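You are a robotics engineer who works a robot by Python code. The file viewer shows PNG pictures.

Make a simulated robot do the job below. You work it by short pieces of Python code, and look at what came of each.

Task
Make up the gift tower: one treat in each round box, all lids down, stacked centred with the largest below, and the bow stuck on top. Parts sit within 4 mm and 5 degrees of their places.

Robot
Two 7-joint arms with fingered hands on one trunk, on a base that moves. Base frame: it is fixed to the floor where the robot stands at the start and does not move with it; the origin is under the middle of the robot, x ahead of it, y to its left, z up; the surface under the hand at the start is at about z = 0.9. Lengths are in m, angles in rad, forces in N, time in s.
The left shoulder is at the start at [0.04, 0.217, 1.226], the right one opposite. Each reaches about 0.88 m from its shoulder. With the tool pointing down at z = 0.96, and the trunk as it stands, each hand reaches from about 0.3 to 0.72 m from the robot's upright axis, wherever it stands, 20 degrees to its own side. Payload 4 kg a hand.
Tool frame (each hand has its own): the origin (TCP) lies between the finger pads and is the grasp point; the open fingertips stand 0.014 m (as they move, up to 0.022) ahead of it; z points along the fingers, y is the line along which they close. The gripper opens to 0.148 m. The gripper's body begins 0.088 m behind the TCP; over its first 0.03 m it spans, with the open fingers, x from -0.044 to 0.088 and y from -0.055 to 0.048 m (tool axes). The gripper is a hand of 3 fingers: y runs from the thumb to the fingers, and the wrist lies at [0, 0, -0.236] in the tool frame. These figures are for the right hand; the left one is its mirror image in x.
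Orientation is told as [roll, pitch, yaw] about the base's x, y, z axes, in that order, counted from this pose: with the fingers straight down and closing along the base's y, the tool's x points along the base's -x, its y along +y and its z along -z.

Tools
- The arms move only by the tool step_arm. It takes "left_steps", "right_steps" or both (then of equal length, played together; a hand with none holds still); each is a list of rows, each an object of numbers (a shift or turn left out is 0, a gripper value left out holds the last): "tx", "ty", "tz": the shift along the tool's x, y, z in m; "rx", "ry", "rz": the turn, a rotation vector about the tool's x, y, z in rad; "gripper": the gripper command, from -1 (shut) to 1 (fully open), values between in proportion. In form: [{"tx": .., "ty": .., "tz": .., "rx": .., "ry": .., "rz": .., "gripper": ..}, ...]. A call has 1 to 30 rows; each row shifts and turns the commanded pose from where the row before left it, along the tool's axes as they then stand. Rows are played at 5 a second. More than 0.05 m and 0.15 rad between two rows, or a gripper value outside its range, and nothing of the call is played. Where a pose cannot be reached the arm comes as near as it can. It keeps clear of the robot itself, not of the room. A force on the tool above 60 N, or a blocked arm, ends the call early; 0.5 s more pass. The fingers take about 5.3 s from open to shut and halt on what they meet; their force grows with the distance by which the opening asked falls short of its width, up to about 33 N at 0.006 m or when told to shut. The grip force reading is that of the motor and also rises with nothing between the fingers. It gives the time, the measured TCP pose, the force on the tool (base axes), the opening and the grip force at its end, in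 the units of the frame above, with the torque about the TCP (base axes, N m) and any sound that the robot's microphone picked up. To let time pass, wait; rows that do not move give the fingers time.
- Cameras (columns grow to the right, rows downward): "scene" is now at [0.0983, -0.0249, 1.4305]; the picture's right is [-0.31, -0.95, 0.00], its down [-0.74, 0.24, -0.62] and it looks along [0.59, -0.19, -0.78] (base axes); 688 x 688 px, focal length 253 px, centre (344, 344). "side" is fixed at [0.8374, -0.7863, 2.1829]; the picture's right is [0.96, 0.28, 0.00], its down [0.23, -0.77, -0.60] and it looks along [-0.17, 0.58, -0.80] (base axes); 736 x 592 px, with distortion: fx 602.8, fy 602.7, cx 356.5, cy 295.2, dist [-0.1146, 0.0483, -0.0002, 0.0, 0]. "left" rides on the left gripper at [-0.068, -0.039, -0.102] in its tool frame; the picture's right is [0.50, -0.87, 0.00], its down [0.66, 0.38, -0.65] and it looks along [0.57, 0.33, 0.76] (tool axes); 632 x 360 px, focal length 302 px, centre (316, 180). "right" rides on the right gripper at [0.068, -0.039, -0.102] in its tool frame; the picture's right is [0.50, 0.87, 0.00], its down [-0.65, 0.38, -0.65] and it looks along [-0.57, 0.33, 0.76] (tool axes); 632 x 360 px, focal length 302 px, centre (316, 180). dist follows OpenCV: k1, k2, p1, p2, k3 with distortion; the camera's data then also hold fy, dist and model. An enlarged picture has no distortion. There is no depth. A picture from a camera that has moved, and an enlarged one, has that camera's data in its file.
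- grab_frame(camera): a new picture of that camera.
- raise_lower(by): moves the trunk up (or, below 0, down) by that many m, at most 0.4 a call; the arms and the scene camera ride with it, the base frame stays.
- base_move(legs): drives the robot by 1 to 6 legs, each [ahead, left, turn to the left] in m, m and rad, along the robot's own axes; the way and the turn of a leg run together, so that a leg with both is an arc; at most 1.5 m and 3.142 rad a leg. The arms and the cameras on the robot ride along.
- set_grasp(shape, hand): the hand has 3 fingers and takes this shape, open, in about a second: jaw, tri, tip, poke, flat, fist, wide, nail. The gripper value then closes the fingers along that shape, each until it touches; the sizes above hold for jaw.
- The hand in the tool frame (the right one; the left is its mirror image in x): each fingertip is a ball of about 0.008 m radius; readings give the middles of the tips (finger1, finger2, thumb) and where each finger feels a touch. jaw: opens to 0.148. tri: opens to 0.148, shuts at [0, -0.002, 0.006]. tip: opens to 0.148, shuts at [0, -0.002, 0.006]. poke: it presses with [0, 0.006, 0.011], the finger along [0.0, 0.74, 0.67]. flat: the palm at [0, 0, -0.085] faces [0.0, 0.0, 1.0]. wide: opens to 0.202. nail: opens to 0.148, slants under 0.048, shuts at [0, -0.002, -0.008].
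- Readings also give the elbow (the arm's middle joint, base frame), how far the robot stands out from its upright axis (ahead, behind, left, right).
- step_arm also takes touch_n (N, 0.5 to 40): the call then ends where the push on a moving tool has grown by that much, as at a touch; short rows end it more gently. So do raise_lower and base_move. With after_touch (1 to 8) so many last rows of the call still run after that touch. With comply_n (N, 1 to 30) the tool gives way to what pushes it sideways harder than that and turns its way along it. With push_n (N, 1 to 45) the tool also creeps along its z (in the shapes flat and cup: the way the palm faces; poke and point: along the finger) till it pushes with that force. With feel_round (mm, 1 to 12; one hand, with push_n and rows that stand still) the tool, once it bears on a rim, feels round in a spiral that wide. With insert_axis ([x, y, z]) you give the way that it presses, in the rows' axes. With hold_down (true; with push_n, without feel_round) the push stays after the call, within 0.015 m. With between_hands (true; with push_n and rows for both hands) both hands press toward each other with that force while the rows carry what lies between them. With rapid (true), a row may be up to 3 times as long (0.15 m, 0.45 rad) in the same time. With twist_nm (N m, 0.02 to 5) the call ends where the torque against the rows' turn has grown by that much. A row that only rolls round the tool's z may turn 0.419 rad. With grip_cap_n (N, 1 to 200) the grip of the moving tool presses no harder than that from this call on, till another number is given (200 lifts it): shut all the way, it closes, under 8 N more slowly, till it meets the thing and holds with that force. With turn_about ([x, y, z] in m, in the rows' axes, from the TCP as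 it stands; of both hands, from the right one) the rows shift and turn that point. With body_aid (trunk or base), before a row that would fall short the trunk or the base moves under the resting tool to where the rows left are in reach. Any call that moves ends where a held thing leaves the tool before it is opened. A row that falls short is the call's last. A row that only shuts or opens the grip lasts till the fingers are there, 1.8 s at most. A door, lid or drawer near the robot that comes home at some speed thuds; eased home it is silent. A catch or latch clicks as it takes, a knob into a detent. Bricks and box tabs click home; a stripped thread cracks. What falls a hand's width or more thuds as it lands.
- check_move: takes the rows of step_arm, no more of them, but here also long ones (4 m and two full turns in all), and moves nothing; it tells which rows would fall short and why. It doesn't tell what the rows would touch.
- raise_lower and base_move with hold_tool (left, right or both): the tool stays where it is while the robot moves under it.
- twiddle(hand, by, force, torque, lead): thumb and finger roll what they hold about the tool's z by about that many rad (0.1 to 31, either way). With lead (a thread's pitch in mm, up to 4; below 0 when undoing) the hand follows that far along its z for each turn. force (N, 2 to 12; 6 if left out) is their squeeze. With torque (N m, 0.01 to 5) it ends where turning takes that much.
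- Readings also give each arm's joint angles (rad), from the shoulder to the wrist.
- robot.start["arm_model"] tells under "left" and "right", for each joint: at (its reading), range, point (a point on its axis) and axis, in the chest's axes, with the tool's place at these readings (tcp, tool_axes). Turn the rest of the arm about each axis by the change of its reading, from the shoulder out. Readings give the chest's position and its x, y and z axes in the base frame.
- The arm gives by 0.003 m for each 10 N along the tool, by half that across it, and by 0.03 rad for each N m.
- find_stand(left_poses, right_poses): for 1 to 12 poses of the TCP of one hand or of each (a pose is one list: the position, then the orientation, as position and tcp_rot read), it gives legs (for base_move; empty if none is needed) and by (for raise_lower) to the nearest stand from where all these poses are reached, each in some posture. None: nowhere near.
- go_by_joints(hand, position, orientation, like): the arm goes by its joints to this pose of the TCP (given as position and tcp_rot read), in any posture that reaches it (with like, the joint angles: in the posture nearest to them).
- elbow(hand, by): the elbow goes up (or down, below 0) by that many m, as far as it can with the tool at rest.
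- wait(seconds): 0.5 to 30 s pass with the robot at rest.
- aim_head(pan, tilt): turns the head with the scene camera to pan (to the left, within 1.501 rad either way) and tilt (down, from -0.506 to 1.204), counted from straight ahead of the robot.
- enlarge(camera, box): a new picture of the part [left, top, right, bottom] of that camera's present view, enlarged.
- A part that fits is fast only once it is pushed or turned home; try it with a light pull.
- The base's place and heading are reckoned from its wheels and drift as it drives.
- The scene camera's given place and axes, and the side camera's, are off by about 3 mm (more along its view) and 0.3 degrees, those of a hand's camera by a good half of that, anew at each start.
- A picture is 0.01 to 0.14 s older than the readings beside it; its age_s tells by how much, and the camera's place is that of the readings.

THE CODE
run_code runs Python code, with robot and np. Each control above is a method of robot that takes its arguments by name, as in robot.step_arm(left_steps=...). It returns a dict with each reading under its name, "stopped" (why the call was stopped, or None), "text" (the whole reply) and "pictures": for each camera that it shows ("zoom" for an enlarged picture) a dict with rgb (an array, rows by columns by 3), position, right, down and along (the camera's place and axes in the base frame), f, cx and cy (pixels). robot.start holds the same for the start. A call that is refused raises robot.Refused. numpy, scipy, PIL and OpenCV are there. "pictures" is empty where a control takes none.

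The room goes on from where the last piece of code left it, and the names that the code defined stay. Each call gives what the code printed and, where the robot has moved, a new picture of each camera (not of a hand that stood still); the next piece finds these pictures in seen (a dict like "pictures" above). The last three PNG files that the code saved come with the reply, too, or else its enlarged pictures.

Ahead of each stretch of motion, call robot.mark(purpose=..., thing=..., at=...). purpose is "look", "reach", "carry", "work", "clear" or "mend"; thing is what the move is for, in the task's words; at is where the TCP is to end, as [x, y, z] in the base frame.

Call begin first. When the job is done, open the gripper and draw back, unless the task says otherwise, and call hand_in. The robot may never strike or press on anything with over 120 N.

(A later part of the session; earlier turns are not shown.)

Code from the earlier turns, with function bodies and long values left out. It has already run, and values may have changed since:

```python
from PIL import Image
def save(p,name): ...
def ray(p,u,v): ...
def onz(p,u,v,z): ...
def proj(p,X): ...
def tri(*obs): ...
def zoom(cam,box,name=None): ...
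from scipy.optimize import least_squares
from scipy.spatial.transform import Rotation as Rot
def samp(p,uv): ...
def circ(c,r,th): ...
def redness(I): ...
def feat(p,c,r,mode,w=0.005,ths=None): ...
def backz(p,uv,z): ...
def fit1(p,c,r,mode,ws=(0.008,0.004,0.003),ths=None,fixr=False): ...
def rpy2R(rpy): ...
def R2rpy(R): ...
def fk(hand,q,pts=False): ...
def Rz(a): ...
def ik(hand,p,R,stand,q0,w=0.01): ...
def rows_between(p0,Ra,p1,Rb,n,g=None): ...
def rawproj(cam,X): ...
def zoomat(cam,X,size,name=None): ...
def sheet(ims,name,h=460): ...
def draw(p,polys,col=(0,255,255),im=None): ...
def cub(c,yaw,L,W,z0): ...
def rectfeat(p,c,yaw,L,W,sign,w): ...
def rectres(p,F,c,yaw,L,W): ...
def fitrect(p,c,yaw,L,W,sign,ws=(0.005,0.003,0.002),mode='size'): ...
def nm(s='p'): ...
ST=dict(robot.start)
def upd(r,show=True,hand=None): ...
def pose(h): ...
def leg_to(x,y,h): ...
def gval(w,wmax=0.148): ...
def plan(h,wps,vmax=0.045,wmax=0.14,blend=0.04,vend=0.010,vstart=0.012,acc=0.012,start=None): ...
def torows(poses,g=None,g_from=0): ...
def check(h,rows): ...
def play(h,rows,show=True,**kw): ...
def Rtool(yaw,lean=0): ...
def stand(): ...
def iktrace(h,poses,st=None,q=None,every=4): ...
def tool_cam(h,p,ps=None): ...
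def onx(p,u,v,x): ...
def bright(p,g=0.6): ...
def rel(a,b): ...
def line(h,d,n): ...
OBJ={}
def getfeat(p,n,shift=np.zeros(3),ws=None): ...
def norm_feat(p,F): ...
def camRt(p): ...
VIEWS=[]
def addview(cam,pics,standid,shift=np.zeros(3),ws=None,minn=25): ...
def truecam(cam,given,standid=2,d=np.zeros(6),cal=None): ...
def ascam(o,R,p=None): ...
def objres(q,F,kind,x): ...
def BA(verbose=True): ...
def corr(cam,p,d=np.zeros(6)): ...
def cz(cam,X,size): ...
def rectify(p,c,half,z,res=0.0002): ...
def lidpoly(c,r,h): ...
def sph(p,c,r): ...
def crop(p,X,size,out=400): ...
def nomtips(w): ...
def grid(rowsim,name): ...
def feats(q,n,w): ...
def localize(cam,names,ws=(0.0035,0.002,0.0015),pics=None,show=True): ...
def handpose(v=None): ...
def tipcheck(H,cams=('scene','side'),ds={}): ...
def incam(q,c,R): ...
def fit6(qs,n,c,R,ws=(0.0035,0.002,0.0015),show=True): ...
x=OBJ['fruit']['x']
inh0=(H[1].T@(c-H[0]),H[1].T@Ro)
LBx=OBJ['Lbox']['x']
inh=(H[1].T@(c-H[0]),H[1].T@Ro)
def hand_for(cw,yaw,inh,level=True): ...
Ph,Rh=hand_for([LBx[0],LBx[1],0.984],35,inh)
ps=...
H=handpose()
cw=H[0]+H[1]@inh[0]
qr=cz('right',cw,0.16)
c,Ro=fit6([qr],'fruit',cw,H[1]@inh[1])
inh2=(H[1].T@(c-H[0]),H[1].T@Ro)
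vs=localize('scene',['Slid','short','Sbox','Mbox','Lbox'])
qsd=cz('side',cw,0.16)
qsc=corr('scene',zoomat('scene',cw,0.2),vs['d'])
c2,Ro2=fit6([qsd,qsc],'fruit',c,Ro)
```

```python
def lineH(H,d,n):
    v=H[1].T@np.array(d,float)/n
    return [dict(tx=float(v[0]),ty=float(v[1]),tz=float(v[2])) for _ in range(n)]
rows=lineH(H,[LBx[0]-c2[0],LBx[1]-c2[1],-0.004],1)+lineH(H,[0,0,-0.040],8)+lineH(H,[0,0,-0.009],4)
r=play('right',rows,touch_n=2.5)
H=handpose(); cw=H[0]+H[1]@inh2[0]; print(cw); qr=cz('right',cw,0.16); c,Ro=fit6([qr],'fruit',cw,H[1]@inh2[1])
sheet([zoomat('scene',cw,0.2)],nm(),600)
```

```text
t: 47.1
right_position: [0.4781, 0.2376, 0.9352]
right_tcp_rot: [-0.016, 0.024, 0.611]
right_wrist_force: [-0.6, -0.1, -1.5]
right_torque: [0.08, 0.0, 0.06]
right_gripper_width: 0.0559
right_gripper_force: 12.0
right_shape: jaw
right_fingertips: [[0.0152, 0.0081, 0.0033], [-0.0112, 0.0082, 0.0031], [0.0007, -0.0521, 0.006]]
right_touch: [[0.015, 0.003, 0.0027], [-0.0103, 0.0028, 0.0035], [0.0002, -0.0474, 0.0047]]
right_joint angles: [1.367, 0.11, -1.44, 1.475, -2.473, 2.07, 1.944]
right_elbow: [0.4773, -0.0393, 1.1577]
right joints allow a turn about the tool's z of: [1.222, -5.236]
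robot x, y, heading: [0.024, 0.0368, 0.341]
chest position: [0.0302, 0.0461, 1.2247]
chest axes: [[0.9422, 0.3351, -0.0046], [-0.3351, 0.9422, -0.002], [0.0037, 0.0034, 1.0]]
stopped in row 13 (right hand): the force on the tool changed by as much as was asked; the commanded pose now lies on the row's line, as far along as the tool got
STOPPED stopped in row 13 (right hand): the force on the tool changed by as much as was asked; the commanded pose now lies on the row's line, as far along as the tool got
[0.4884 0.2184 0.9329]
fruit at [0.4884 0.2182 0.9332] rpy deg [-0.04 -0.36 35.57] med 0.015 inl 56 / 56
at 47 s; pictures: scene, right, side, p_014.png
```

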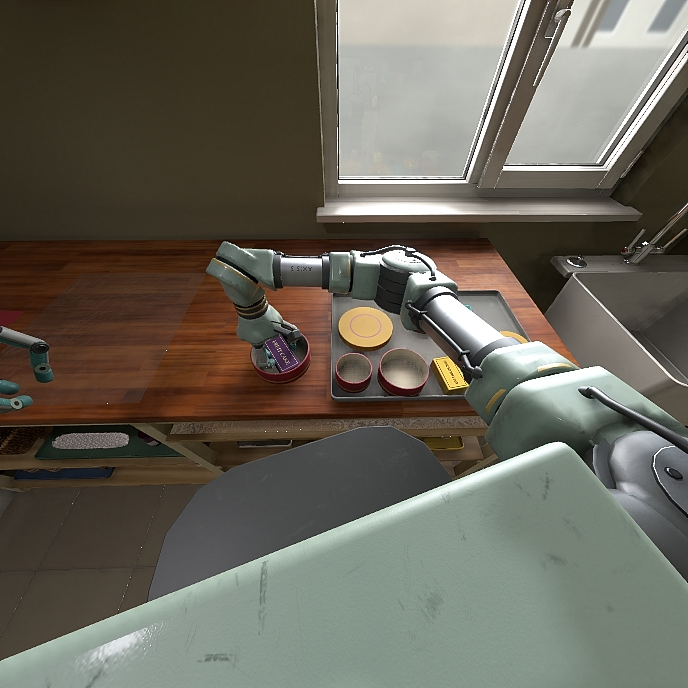

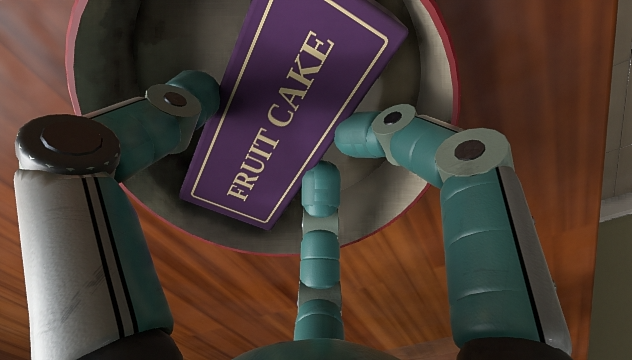

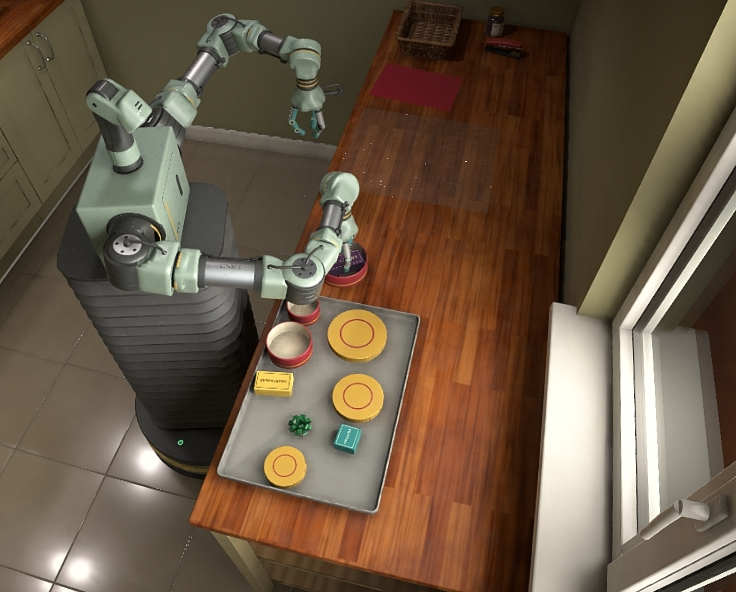

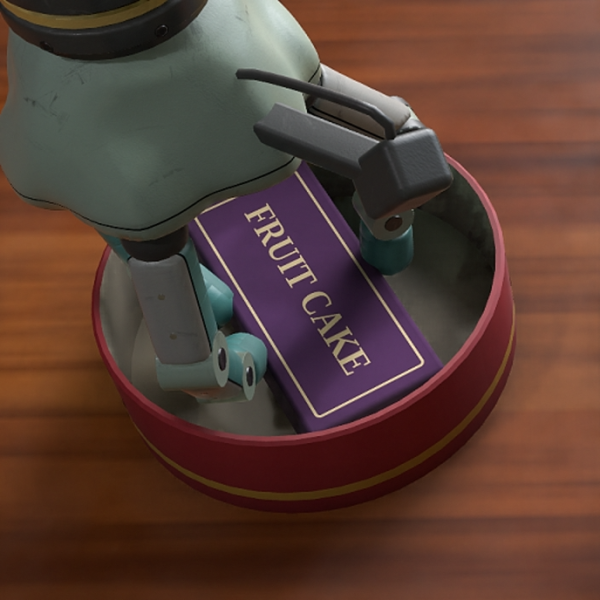

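```python
robot.mark(purpose='clear',thing='treat (fruit cake)',at=(H[0]+[0.005,-0.008,0.05]).tolist())
r=play('right',[dict(ty=-0.001,gripper=gval(0.062)) for _ in range(5)])
```

```text
t: 48.5
right_position: [0.4811, 0.233, 0.935]
right_tcp_rot: [-0.016, 0.024, 0.611]
right_wrist_force: [0.1, 0.8, -0.1]
right_torque: [0.01, -0.03, 0.0]
right_gripper_width: 0.061
right_gripper_force: 0.1
right_shape: jaw
right_fingertips: [[0.0183, 0.0093, 0.0041], [-0.0137, 0.0097, 0.0041], [0.0004, -0.0543, 0.0055]]
right_touch: [[0.0173, 0.0024, 0.0045], [-0.0138, 0.0036, 0.0034], -]
right_joint angles: [1.367, 0.124, -1.44, 1.482, -2.471, 2.068, 1.939]
right_elbow: [0.4794, -0.0456, 1.1564]
right joints allow a turn about the tool's z of: [1.222, -5.061]
robot x, y, heading: [0.024, 0.0368, 0.341]
chest position: [0.0299, 0.046, 1.2247]
chest axes: [[0.9422, 0.3351, -0.0044], [-0.3351, 0.9422, -0.0019], [0.0035, 0.0033, 1.0]]
at 49 s; pictures: scene, right, side
```

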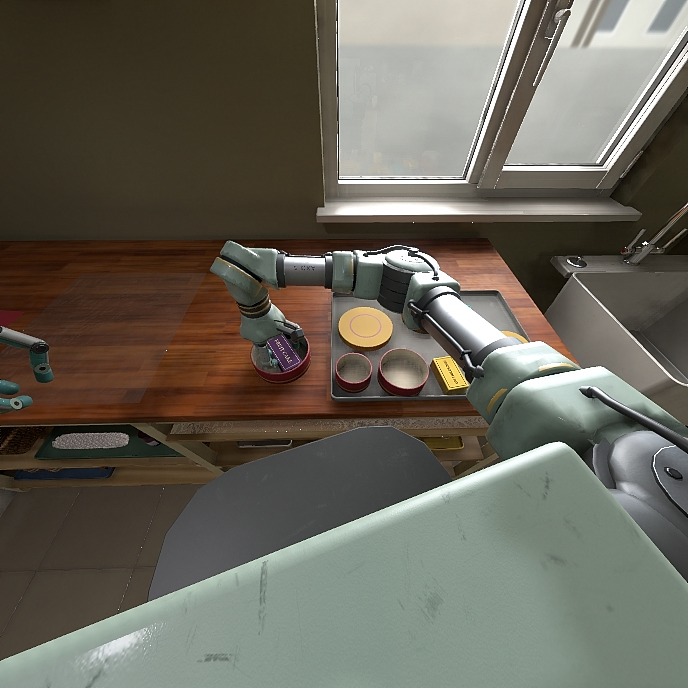

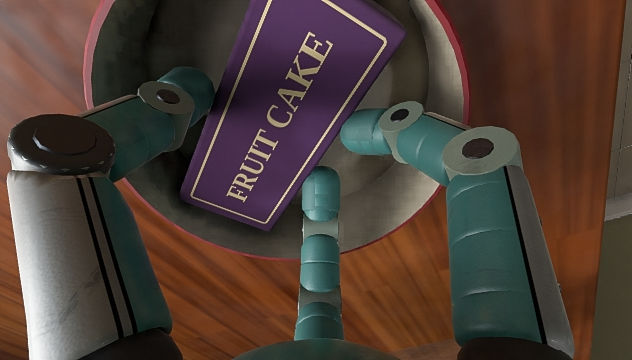

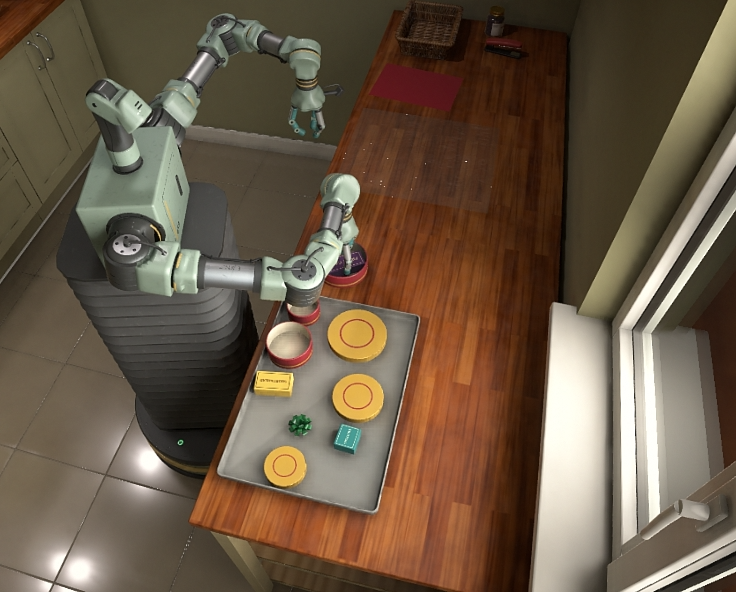

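```python
H=handpose(); vs=localize('scene',['Llid','Sbox','Mbox'],show=False); print(vs['d'])
cw=H[0]+H[1]@inh2[0]; qr=cz('right',cw,0.2); qsc=corr('scene',zoomat('scene',cw,0.2),vs['d']); qsd=cz('side',cw,0.2)
c,Ro=fit6([qr],'fruit',cw,H[1]@inh2[1]); print(fitrect(qsc,c,np.radians(35.5),*OBJ['fruit']['x'][4:],1,ws=(0.003,0.002),mode='pos')[:2])
for q in(qr,qsc,qsd): print(fit1(q,LBx[:3],LBx[3],'inner',ws=(0.006,0.004)))
Image.fromarray(qsc['rgb']).save(nm())
```

```text
[-0.0002 -0.0001  0.     -0.0001  0.0002  0.0005]
fruit at [0.4916 0.2121 0.9334] rpy deg [-0.03 -0.37 35.6 ] med 0.024 inl 56 / 56
(array([0.4931, 0.2123, 0.9334]), np.float64(0.6209868728337107))
(array([0.4878, 0.2166, 0.9444]), np.float64(0.06690314626569355), np.float64(9.927081560689305e-05), 90)
(array([0.4893, 0.2168, 0.9444]), np.float64(0.06686261207418406), np.float64(7.358246677575259e-05), 120)
(array([0.4891, 0.2168, 0.9444]), np.float64(0.0669971794760472), np.float64(0.00013606414219822366), 118)
at 49 s; pictures: p_015.png
```

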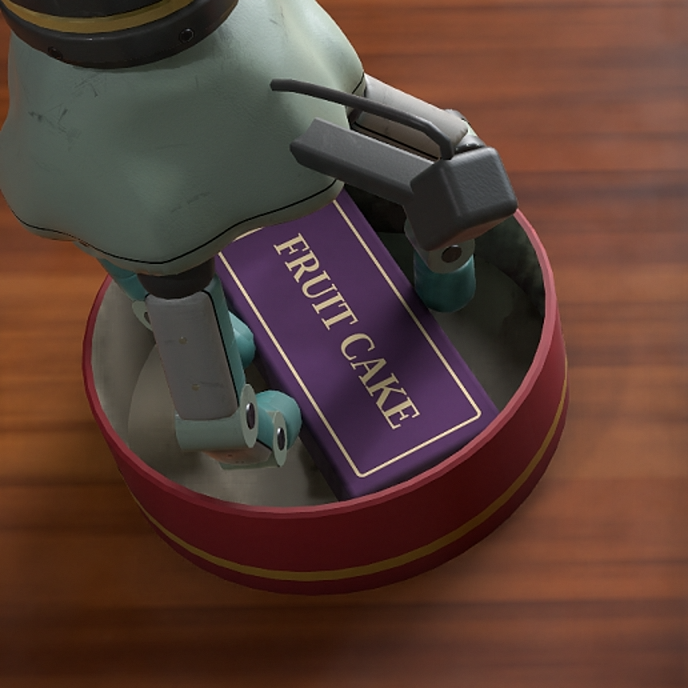

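```python
robot.mark(purpose='mend',thing='treat (fruit cake)',at=(H[0]+0.007*H[1][:,1]).tolist())
r=play('right',[dict(ty=0.0023) for _ in range(3)],show=False)
H=handpose()
x=OBJ['short']['x']; Rg=Rtool(np.degrees(x[3])); Pg=x[:3]+0.0165*Rg[:,1]+0.0005*Rg[:,0]; Pg[2]=0.9335
robot.mark(purpose='reach',thing='treat (shortbread)',at=Pg.tolist())
ps=plan('right',[(H[0]+[0.0003,-0.0005,0.075],H[1]),(Pg+[0,0,0.085],Rg),(Pg+[0,0,0.035],Rg)],blend=[0.04,0.03],vend=0.006,vstart=0.008,acc=0.009,start=H)
k=next(i for i,(p,_) in enumerate(ps) if p[2]>0.97)
r=play('right',torows(ps,gval(0.085),k)); print(Pg,handpose()[0])
```

```text
t: 54.0
right_position: [0.4413, -0.1635, 0.9666]
right_tcp_rot: [0.003, 0.004, 0.225]
right_wrist_force: [-0.3, 0.2, 0.2]
right_torque: [0.0, 0.02, -0.01]
right_gripper_width: 0.085
right_gripper_force: 0.2
right_shape: jaw
right_fingertips: [[0.0426, 0.0252, 0.0054], [-0.0446, 0.0249, 0.0062], [0.0006, -0.0502, 0.0056]]
right_joint angles: [1.147, 1.302, -1.173, 2.384, -2.321, 2.009, 2.08]
right_elbow: [0.3616, -0.4368, 1.1899]
right joints allow a turn about the tool's z of: [1.396, -5.236]
robot x, y, heading: [0.024, 0.0368, 0.341]
chest position: [0.0301, 0.0418, 1.2267]
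chest axes: [[0.9422, 0.3351, -0.0032], [-0.3351, 0.9422, 0.0], [0.0031, 0.0011, 1.0]]
[ 0.4411 -0.1666  0.9335] [ 0.4422 -0.1651  0.9685]
at 54 s; pictures: scene, right, side
```

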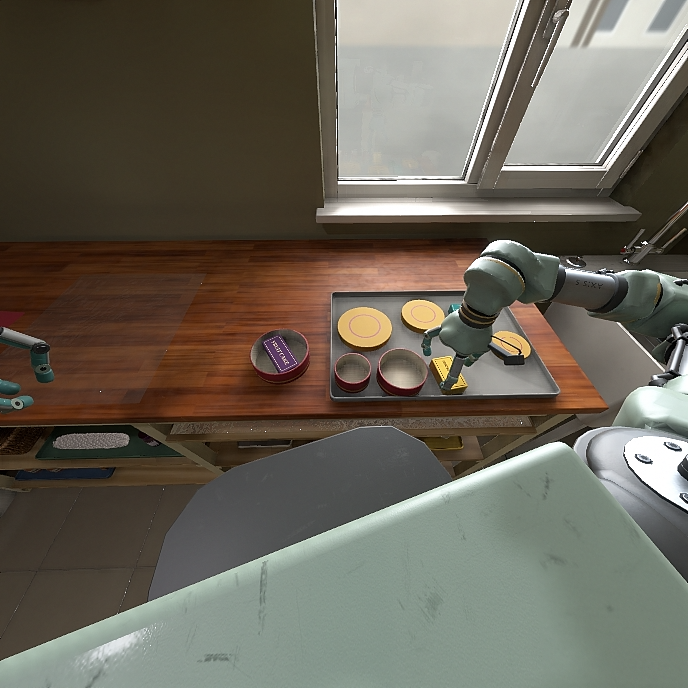

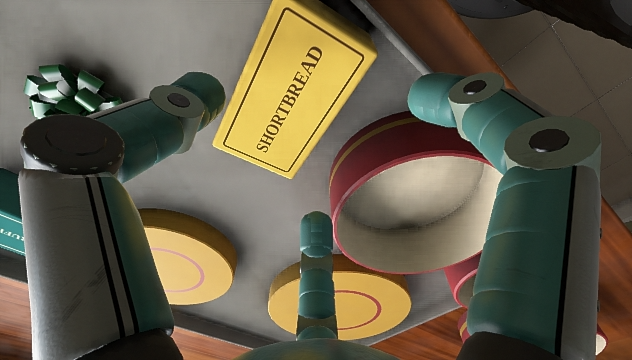

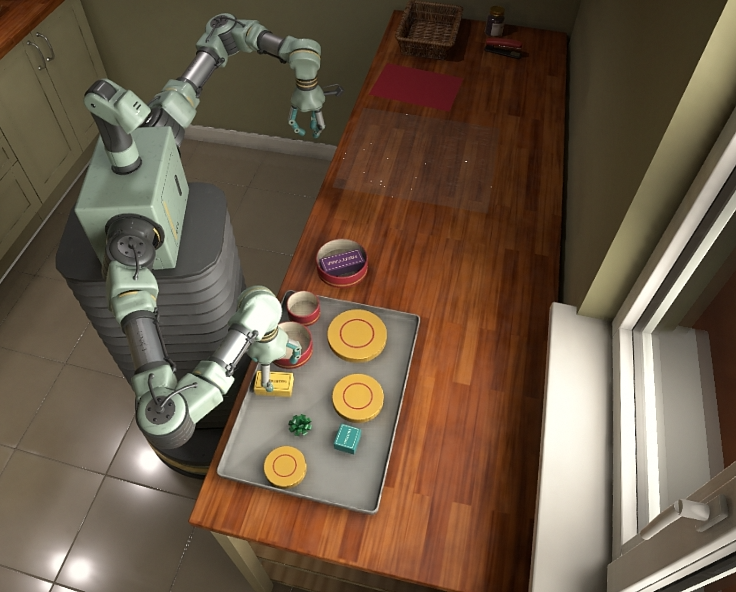

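```python
v=localize('right',['short','Mbox','Llid','Mlid']); VIEWS.append(v); H=handpose(v); print('vision',H[0],R2rpy(H[1]))
vs=localize('scene',['Llid','Sbox','Mbox','Lbox','Mlid']); VIEWS.append(vs)
qsc=corr('scene',vs['pics']['Lbox'],vs['d']); qsd=cz('side',LBx[:3],0.2)
fit6([qsc,qsd],'fruit',[LBx[0],LBx[1],0.9334],Rz(np.radians(35.5))); print(LBx)
tips=Pg+np.array(ST['right_fingertips'])@Rg.T; print(tips, 'to M box wall',np.linalg.norm(tips[:,:2]-OBJ['Mbox']['x'][:2],axis=1)-0.055-0.009)
q=corr('right',robot.grab_frame(camera='right')['pictures']['right'],v['d'])
sheet([rectify(q,(0.42,-0.15),0.06,0.921),rectify(corr('scene',zoomat('scene',(0.41,-0.15,0.92),0.2),vs['d']),(0.42,-0.15),0.06,0.921)],nm(),600)
```

```text
right short inliers 60 / 60 med 0.014
  right Mbox inliers 92 / 118 med 0.071
  right Llid inliers 65 / 117 med 0.051
  right Mlid inliers 68 / 118 med 0.078
 d [-0.1 -0.6 -0.3  1.7 -0.2 -0.6]
vision [ 0.4417 -0.1657  0.9682] [0.0023 0.0049 0.2258]
  scene Llid inliers 120 / 120 med 0.053
  scene Sbox inliers 120 / 120 med 0.069
  scene Mbox inliers 120 / 120 med 0.07
  scene Lbox inliers 104 / 120 med 0.209
  scene Mlid inliers 120 / 120 med 0.021
 d [-0.2 -0.4 -0.6 -0.6  0.1  0.1]
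fruit at [0.4894 0.2178 0.9334] rpy deg [-0.04 -0.25 35.2 ] med 0.03 inl 123 / 123
[0.4889 0.2173 0.9444 0.0669]
[[ 0.394  -0.1514  0.9281]
 [ 0.4791 -0.1324  0.9273]
 [ 0.4516 -0.2157  0.9279]] to M box wall [0.0293 0.0042 0.0785]
at 54 s; pictures: p_016.png
```

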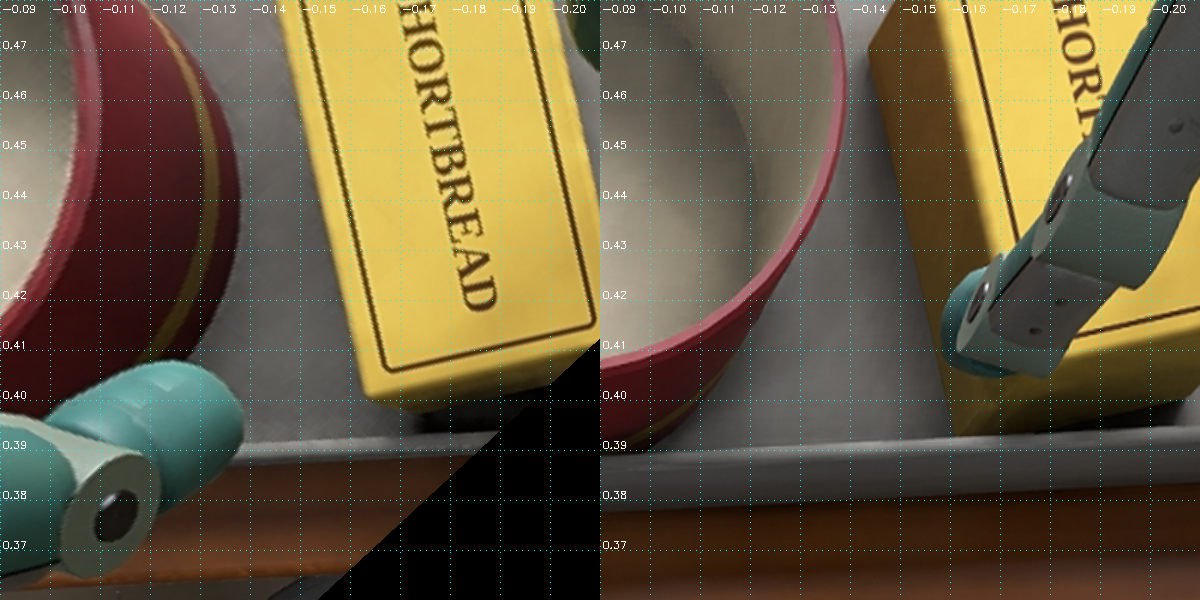

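```python
OBJ['fruit0']=OBJ.pop('fruit')
for w_ in VIEWS:
    if 'fruit' in w_['obs']: w_['obs']['fruit0']=w_['obs'].pop('fruit')
vs['obs'].pop('Lbox',None)
r=play('right',lineH(H,[0,-0.0005,0.9372-H[0][2]],7),show=False,touch_n=3)
v=localize('right',['short','Mbox','Mlid'],show=False); H=handpose(v); print(H[0],ST['right_wrist_force'],r.get('right_touch'))
if not r['stopped']:
    dz=H[0][2]-0.9342
    r=play('right',[dict(tz=float(dz*k),gripper=-1) for k in (0.1,0.15,0.35,0.4)]+[{'gripper':-1}]+[{}]*2,grip_cap_n=12)
```

```text
[ 0.4403 -0.1665  0.9378] [0.0, 0.5, 0.9] [[0.0445, 0.0248, 0.0142], None, None]
t: 58.9
right_position: [0.4418, -0.1641, 0.9353]
right_tcp_rot: [-0.001, 0.001, 0.222]
right_wrist_force: [-1.4, 2.5, 6.2]
right_mean force: [-1.88, 1.74, 6.53]
right_torque: [-0.13, 0.0, -0.05]
right_gripper_width: 0.0598
right_gripper_force: 11.9
right_shape: jaw
right_fingertips: [[0.024, 0.0176, 0.0044], [-0.025, 0.0173, 0.0033], [0.0007, -0.0421, 0.0057]]
right_touch: [[0.0236, 0.0112, 0.0044], [-0.0251, 0.0113, 0.0036], [0.0005, -0.0379, 0.0057]]
right_joint angles: [1.061, 1.292, -1.204, 2.368, -2.379, 1.925, 2.117]
right_elbow: [0.3628, -0.434, 1.1739]
right joints allow a turn about the tool's z of: [1.396, -5.236]
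robot x, y, heading: [0.024, 0.0368, 0.341]
chest position: [0.0295, 0.0439, 1.2278]
chest axes: [[0.9422, 0.3351, -0.0027], [-0.3351, 0.9422, -0.0009], [0.0022, 0.0017, 1.0]]
at 59 s; pictures: scene, right, side, 273_zoom.png, 275_zoom.png, 277_zoom.png
```

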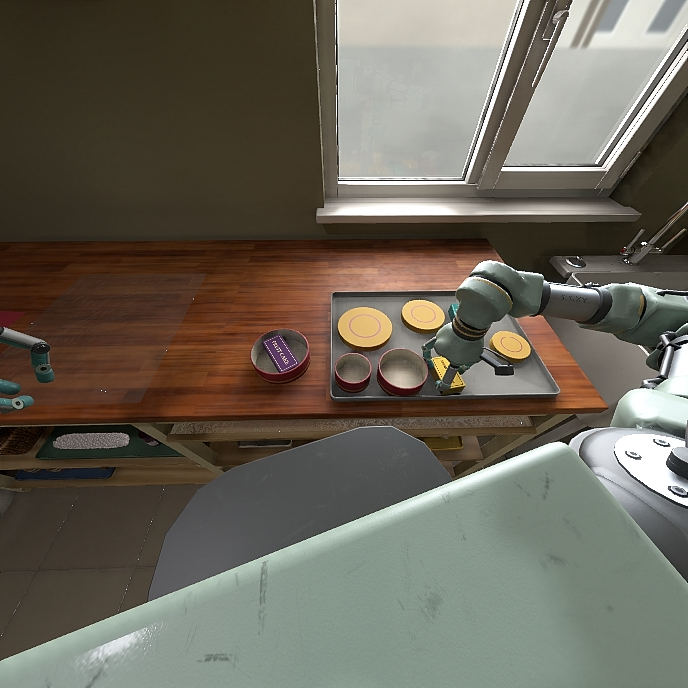

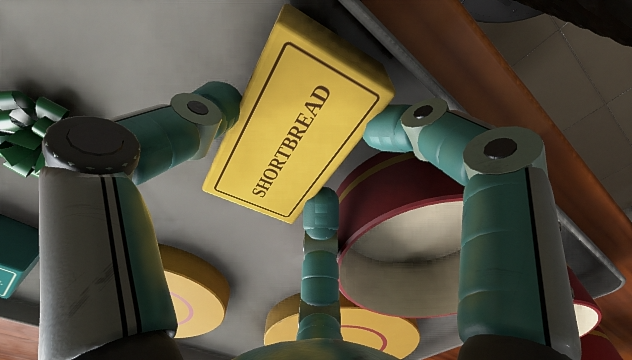

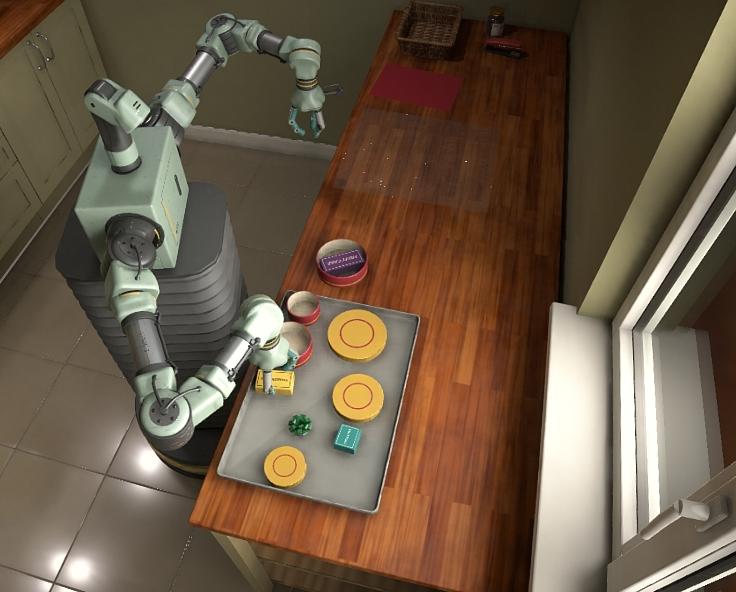

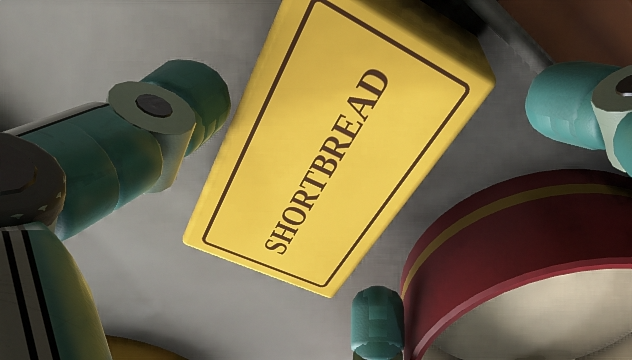

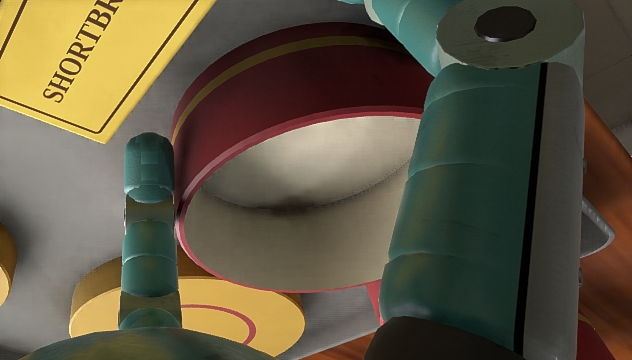

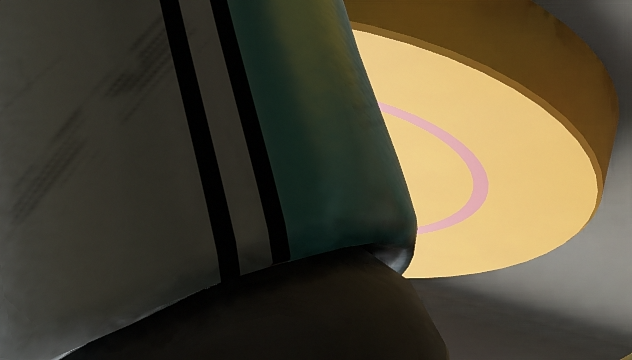

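```python
H=handpose(); x=OBJ['short']['x']; cw=H[0]+H[1]@[0,-0.0123,0.001]; qr=cz('right',cw,0.12)
c,Ro=fit6([qr],'short',cw,Rz(x[3])); inh=(H[1].T@(c-H[0]),H[1].T@Ro); print(inh[0])
print('touch in frame',(H[0]+np.array(ST['right_touch'])@H[1].T-c)@Ro)
MB=OBJ['Mbox']['x']
Ph,Rh=hand_for([MB[0],MB[1],0.990],np.degrees(x[3]),inh,level=False)
robot.mark(purpose='carry',thing='treat (shortbread)',at=(Ph-[0,0,0.05]).tolist())
ps=plan('right',[(H[0]+[0,0,0.08],H[1]),(Ph+[0,0,0.028],Rh),(Ph,Rh)],vmax=0.026,acc=0.007,vstart=0.006,vend=0.005,blend=[0.03,0.02],start=H); print(len(ps))
r=play('right',torows(ps))
def held(n,inh,refs,size=0.14,side=True):
    H=handpose(); cw=H[0]+H[1]@inh[0]; qr=cz('right',cw,size)
    c,Ro=fit6([qr],n,cw,H[1]@inh[1]); inh2=(H[1].T@(c-H[0]),H[1].T@Ro); print(' in hand',inh2[0],'change',inh2[0]-inh[0])
    vs=localize('scene',refs); qsc=corr('scene',zoomat('scene',cw,size),vs['d']); qsd=cz('side',cw,size)
    c2,Ro2=fit6([qsc,qsd] if side else [qsc],n,c,Ro)
    sheet([crop(qsc,cw-[0,0,0.02],size*1.3,640),crop(qsd,cw-[0,0,0.02],size*1.3,640)],nm(),640)
    return H,inh2,c,c2,vs,(qr,qsc,qsd)
H,inh,c,c2,vs,qs=held('short',inh,['Llid','Sbox','Slid','Mbox']); print(MB,H[0],Ph)
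print(fit1(qs[0],MB[:3],MB[3],'inner',ws=(0.005,0.004)))
```

```text
short at [ 0.4471 -0.1785  0.932 ] rpy deg [-0.11 -0.73 12.45] med 0.016 inl 63 / 63
[-0.0024 -0.0132  0.0027]
touch in frame [[-0.0262  0.0242 -0.0013]
 [ 0.0225  0.0247 -0.0013]
 [-0.0027 -0.0247 -0.003 ]]
12
t: 61.5
right_position: [0.4388, -0.0608, 0.9928]
right_tcp_rot: [0.003, 0.005, 0.224]
right_wrist_force: [0.2, -0.8, 0.1]
right_torque: [0.01, 0.02, 0.01]
right_gripper_width: 0.0598
right_gripper_force: 11.5
right_shape: jaw
right_fingertips: [[0.0241, 0.0158, 0.0035], [-0.0255, 0.0167, 0.004], [0.0003, -0.0444, 0.0071]]
right_touch: [[0.0239, 0.0111, 0.0041], [-0.0251, 0.0094, 0.0048], [-0.0002, -0.0394, 0.0061]]
right_joint angles: [1.297, 0.949, -1.206, 2.36, -2.375, 2.224, 2.276]
right_elbow: [0.4457, -0.3399, 1.172]
right joints allow a turn about the tool's z of: [1.047, -5.585]
robot x, y, heading: [0.024, 0.0368, 0.341]
chest position: [0.03, 0.0438, 1.224]
chest axes: [[0.9422, 0.3351, -0.0037], [-0.3351, 0.9422, -0.0003], [0.0034, 0.0015, 1.0]]
short at [ 0.4436 -0.0763  0.9892] rpy deg [ 0.8   0.09 12.36] med 0.022 inl 63 / 63
 in hand [-0.0026 -0.0141  0.0034] change [-0.0002 -0.0008  0.0007]
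  scene Llid inliers 114 / 120 med 0.024
  scene Sbox inliers 120 / 120 med 0.001
  scene Slid inliers 120 / 120 med 0.015
  scene Mbox inliers 82 / 120 med 0.07
 d [-0.2 -0.2  0.1 -0.3  0.3  0.3]
short at [ 0.4439 -0.075   0.9906] rpy deg [ 0.49  0.79 12.14] med 0.118 inl 71 / 107
[ 0.4451 -0.0733  0.9484  0.0529] [ 0.4379 -0.0632  0.9926] [ 0.4398 -0.061   0.9927]
(array([ 0.4443, -0.0748,  0.9484]), np.float64(0.05275319094921212), np.float64(0.00014391110501659615), 100)
at 62 s; pictures: scene, right, side, p_017.png
```

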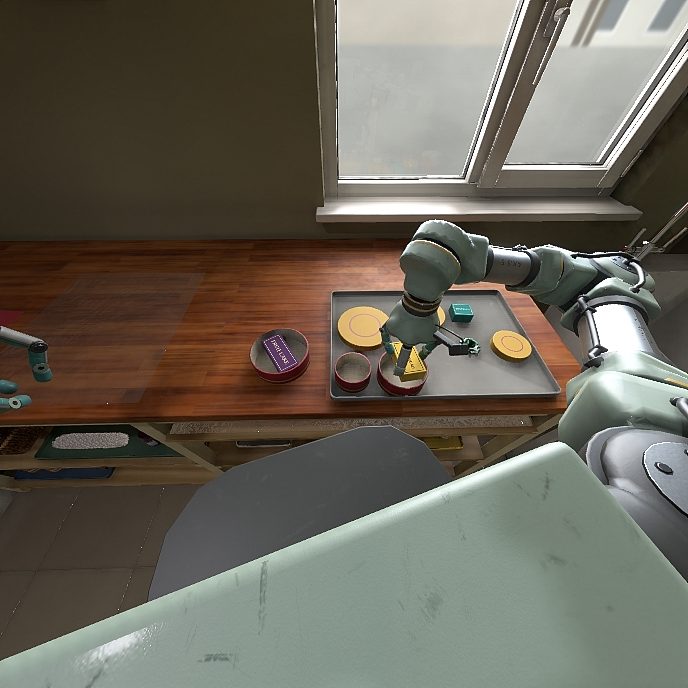

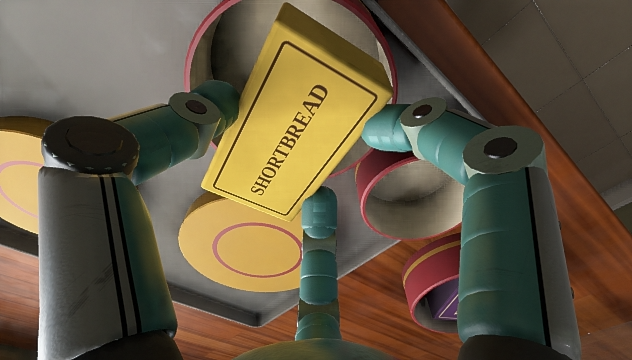

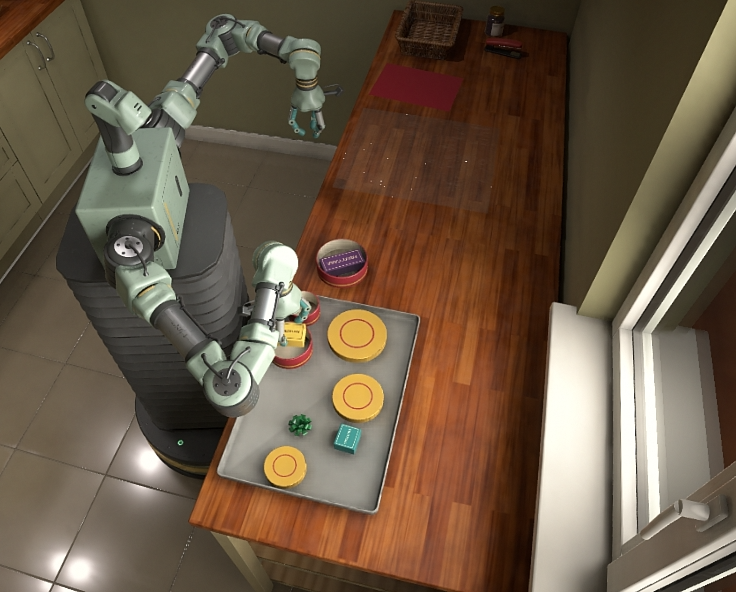

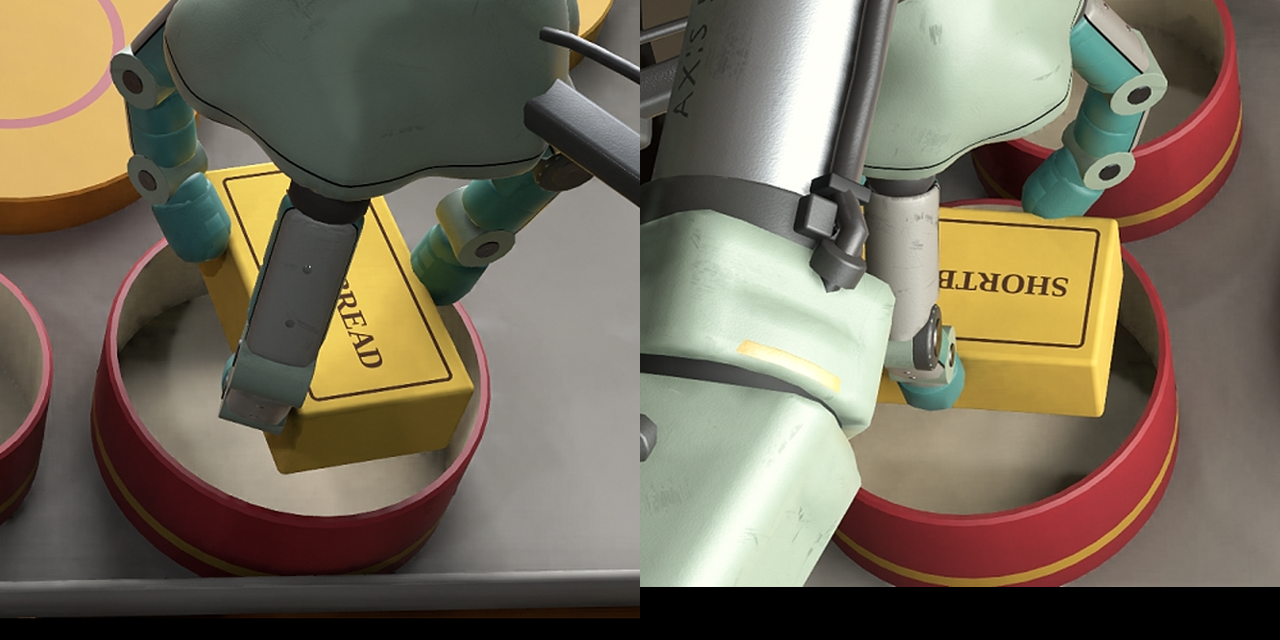

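```python
rows=lineH(H,[0.0018,-0.0002,-0.004],1)+lineH(H,[0,0,-0.040],8)+lineH(H,[0,0,-0.0035],1)
r=play('right',rows,touch_n=2.5)
H,inh,c,c2,vs,qs=held('short',inh,['Llid','Sbox','Slid','Mbox']); print(fit1(qs[0],MB[:3],MB[3],'inner',ws=(0.005,0.004)))
```

```text
t: 64.2
right_position: [0.4401, -0.0608, 0.9464]
right_tcp_rot: [0.003, -0.001, 0.215]
right_wrist_force: [0.1, 0.5, -1.1]
right_torque: [0.01, 0.02, -0.02]
right_gripper_width: 0.0601
right_gripper_force: 12.1
right_shape: jaw
right_fingertips: [[0.0229, 0.0157, 0.0032], [-0.0255, 0.0167, 0.004], [0.0003, -0.0444, 0.0071]]
right_touch: [[0.0237, 0.0108, 0.0043], [-0.0249, 0.0093, 0.0051], [0.0, -0.0381, 0.0045]]
right_joint angles: [1.187, 0.951, -1.248, 2.349, -2.47, 2.14, 2.306]
right_elbow: [0.4386, -0.3378, 1.1475]
right joints allow a turn about the tool's z of: [1.047, -5.76]
robot x, y, heading: [0.024, 0.0368, 0.341]
chest position: [0.0302, 0.044, 1.224]
chest axes: [[0.9422, 0.3351, -0.0038], [-0.3351, 0.9422, -0.0004], [0.0035, 0.0017, 1.0]]
stopped in row 10 (right hand): the force on the tool changed by as much as was asked; the commanded pose now lies on the row's line, as far along as the tool got
STOPPED stopped in row 10 (right hand): the force on the tool changed by as much as was asked; the commanded pose now lies on the row's line, as far along as the tool got
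short at [ 0.4453 -0.074   0.9443] rpy deg [ 1.01 -0.04 11.67] med 0.026 inl 63 / 63
 in hand [-0.0027 -0.0144  0.0034] change [-0.0001 -0.0004  0.    ]
  scene Llid inliers 120 / 120 med 0.02
  scene Sbox inliers 120 / 120 med 0.07
  scene Slid inliers 120 / 120 med 0.014
  scene Mbox inliers 8 / 120 med 1.994
 d [-0.1 -0.2 -0.1 -0.3  0.1  0.3]
short at [ 0.4453 -0.075   0.9454] rpy deg [ 0.69  0.89 11.53] med 0.131 inl 66 / 107
(array([ 0.4431, -0.0695,  0.9484]), np.float64(0.05266466356598239), np.float64(9.394258869904054e-05), 120)
at 64 s; pictures: scene, right, side, p_018.png
```

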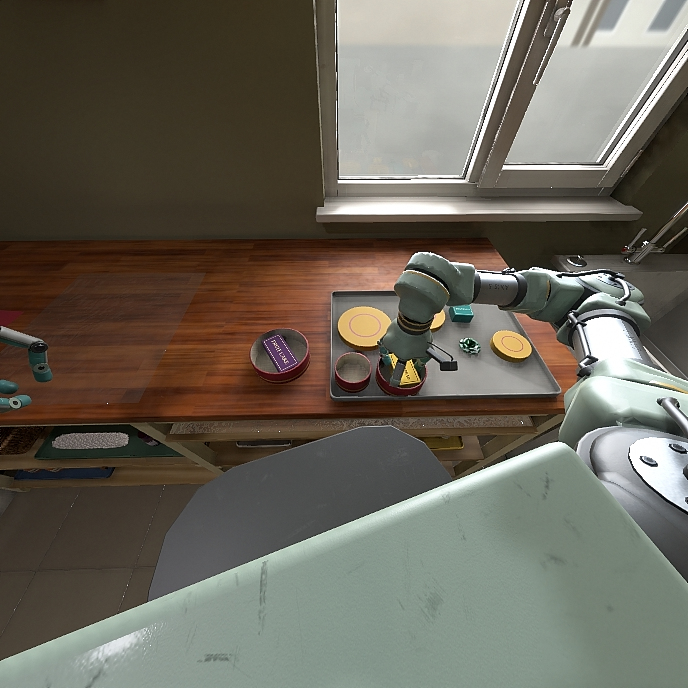

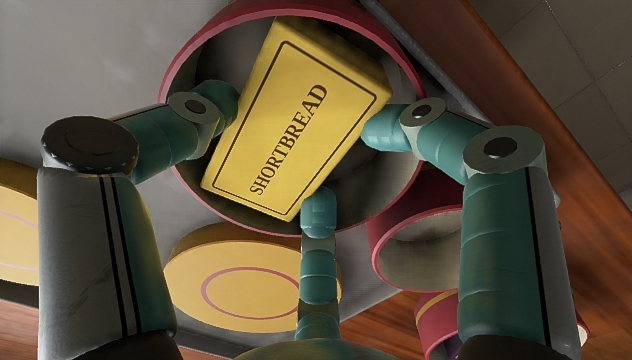

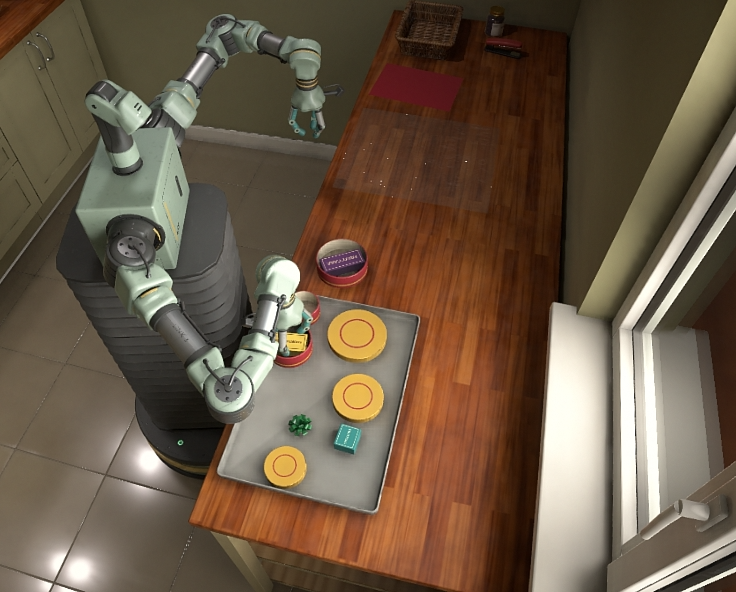

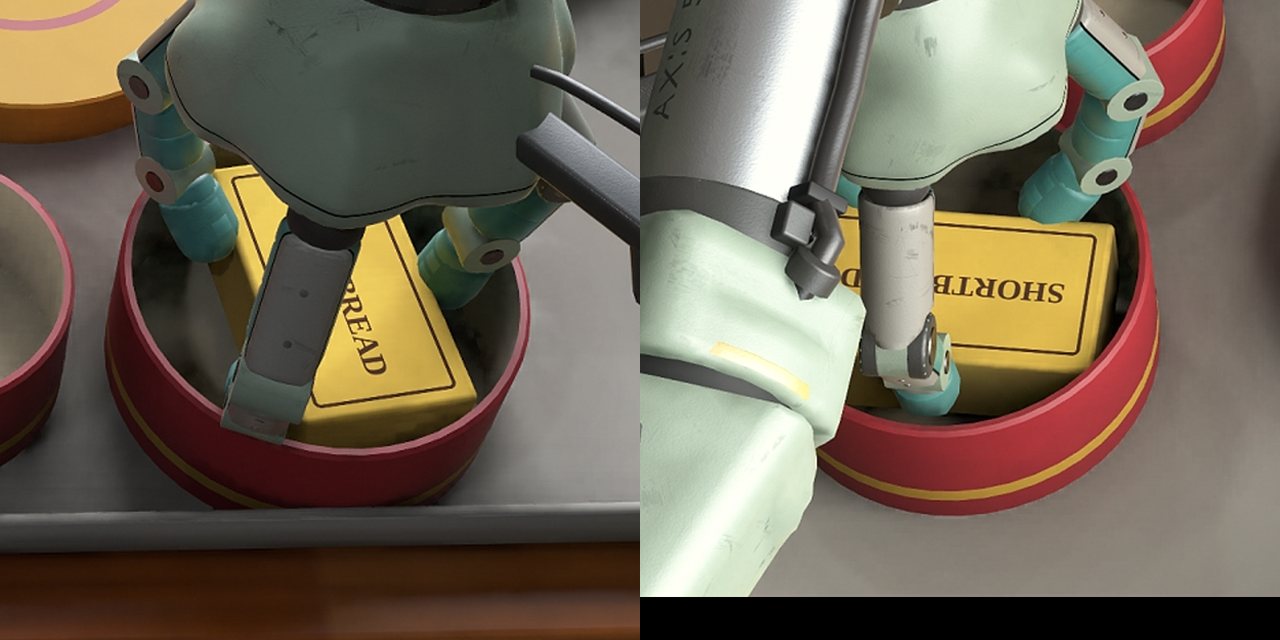

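```python
cb,Rb=fit6(list(qs[1:]),'Mbox',[0.4431,-0.0695,0.9484],np.eye(3),ws=(0.005,0.004)); fit6([qs[0]],'Mbox',cb,np.eye(3),ws=(0.005,0.004))
pr=corr('right',robot.grab_frame(camera='right')['pictures']['right'])
def hinge(pr,H,uv,k,e=0.0095):
    t=incam(pr,*H); tip=np.array(ST['right_fingertips'][k]); rad=np.r_[tip[:2]/np.linalg.norm(tip[:2]),0]
    nomr=nomtips(0.1)[k]*[1,1,0]; nomr/=np.linalg.norm(nomr); n=np.cross([0,0,1],nomr); n*=np.sign(n@t['position'])
    o,d=ray(t,*uv); X=o+d*((e+0.7*tip@n)-o@n)/(d@n); return X-e*n
for uv,k in(((423,112),0),((494,151),0),((197,107),2),((78,137),2)):
    X=hinge(pr,H,uv,k); W=H[0]+H[1]@X; print(k,X,'rel box',np.linalg.norm(W[:2]-cb[:2]),W[2]-cb[2])
tips=H[0]+np.array(ST['right_fingertips'])@H[1].T; print(np.linalg.norm(tips[:,:2]-cb[:2],axis=1),tips[:,2]-cb[2])
a=cz('right',tips[0],0.06); b=crop(qs[1],tips[1],0.08,500); d=crop(qs[2],tips[1],0.08,500)
sheet([draw(q,[sph(q,t,0.008) for t in tips]) for q in(a,b,d)],nm(),500)
```

```text
Mbox at [ 0.4436 -0.0702  0.9485] rpy deg [0.25 0.14 0.  ] med 0.153 inl 123 / 237
Mbox at [ 0.4434 -0.0693  0.948 ] rpy deg [0.08 0.08 0.  ] med 0.062 inl 92 / 123
0 [ 0.0385  0.024  -0.0122] rel box 0.052978660586864526 0.011554289917806604
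0 [ 0.0472  0.029  -0.0417] rel box 0.06280609883637463 0.04102299979016377
2 [ 0.0002 -0.0499 -0.0156] rel box 0.039545324456430817 0.01481296135464516
2 [ 0.0002 -0.0672 -0.0465] rel box 0.056904284832419806 0.04560438509070308
[0.0359 0.036  0.0341] [-0.0039 -0.0046 -0.0079]
at 64 s; pictures: p_019.png
```

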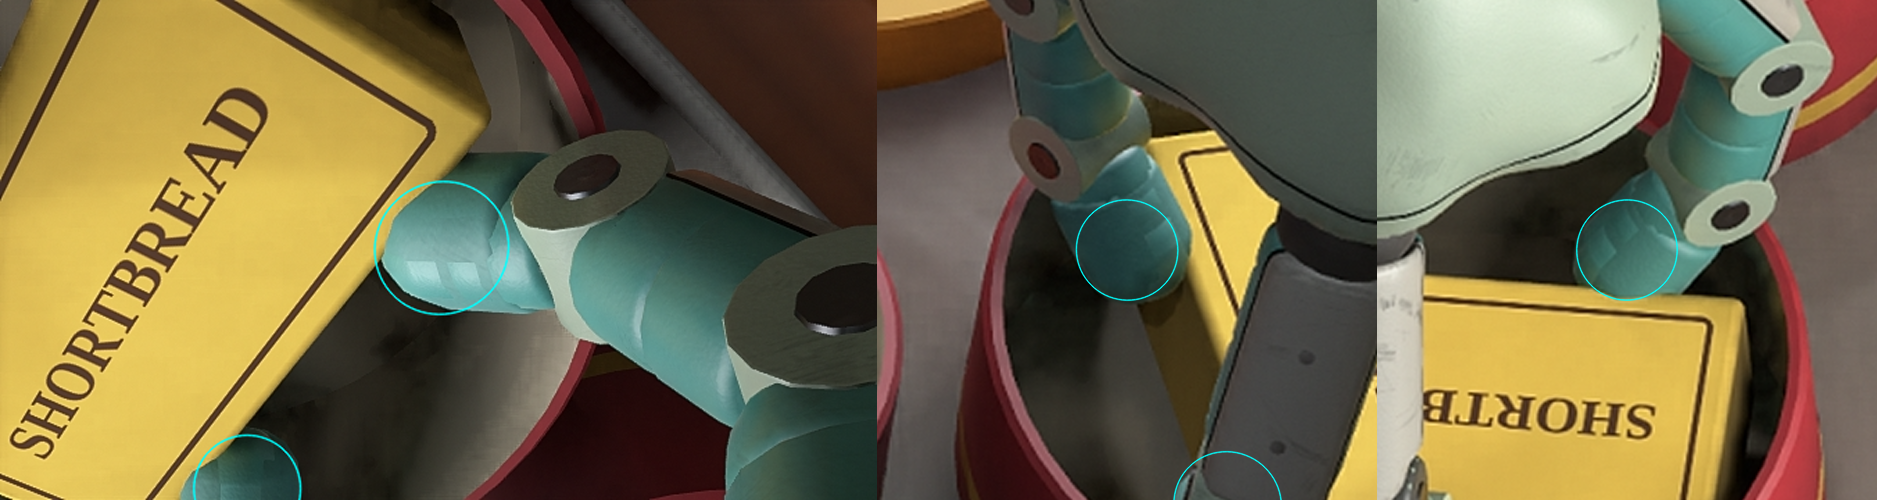

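```python
robot.mark(purpose='clear',thing='treat (shortbread)',at=(H[0]+[0,0,0.05]).tolist())
rows=lineH(H,[-0.0010,0.0024,0.0045],2)+[{'gripper':gval(0.067)}]
r=play('right',rows)
H=handpose(); qr=cz('right',cb,0.14); c,Ro=fit6([qr],'short',[c[0]-0.001,c[1]+0.0024,0.936],Rz(np.radians(11.7)),ws=(0.005,0.003,0.002)); print(fit1(qr,cb,MB[3],'inner',ws=(0.005,0.004)))
Image.fromarray(zoomat('scene',cb,0.16)['rgb']).save(nm())
```

```text
t: 65.8
right_position: [0.4405, -0.0576, 0.9524]
right_tcp_rot: [0.002, -0.006, 0.215]
right_wrist_force: [1.7, 0.5, 0.8]
right_torque: [-0.01, 0.01, -0.04]
right_gripper_width: 0.0671
right_gripper_force: 0.0
right_shape: jaw
right_fingertips: [[0.0332, 0.0202, 0.0053], [-0.0339, 0.0198, 0.0062], [-0.0002, -0.043, 0.0059]]
right_touch: [[0.0426, 0.0254, 0.0036], -, -]
right_joint angles: [1.201, 0.942, -1.244, 2.349, -2.466, 2.154, 2.309]
right_elbow: [0.4433, -0.3372, 1.1473]
right joints allow a turn about the tool's z of: [1.047, -5.76]
robot x, y, heading: [0.024, 0.0368, 0.341]
chest position: [0.0302, 0.044, 1.2241]
chest axes: [[0.9422, 0.3351, -0.0039], [-0.3351, 0.9422, -0.0004], [0.0035, 0.0017, 1.0]]
short at [ 0.4426 -0.0742  0.9432] rpy deg [-14.24  -0.9    3.68] med 0.607 inl 18 / 54
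(array([ 0.4424, -0.0687,  0.9485]), np.float64(0.05282156148572798), np.float64(0.0018222463658537358), 111)
at 66 s; pictures: scene, right, side, p_020.png
```

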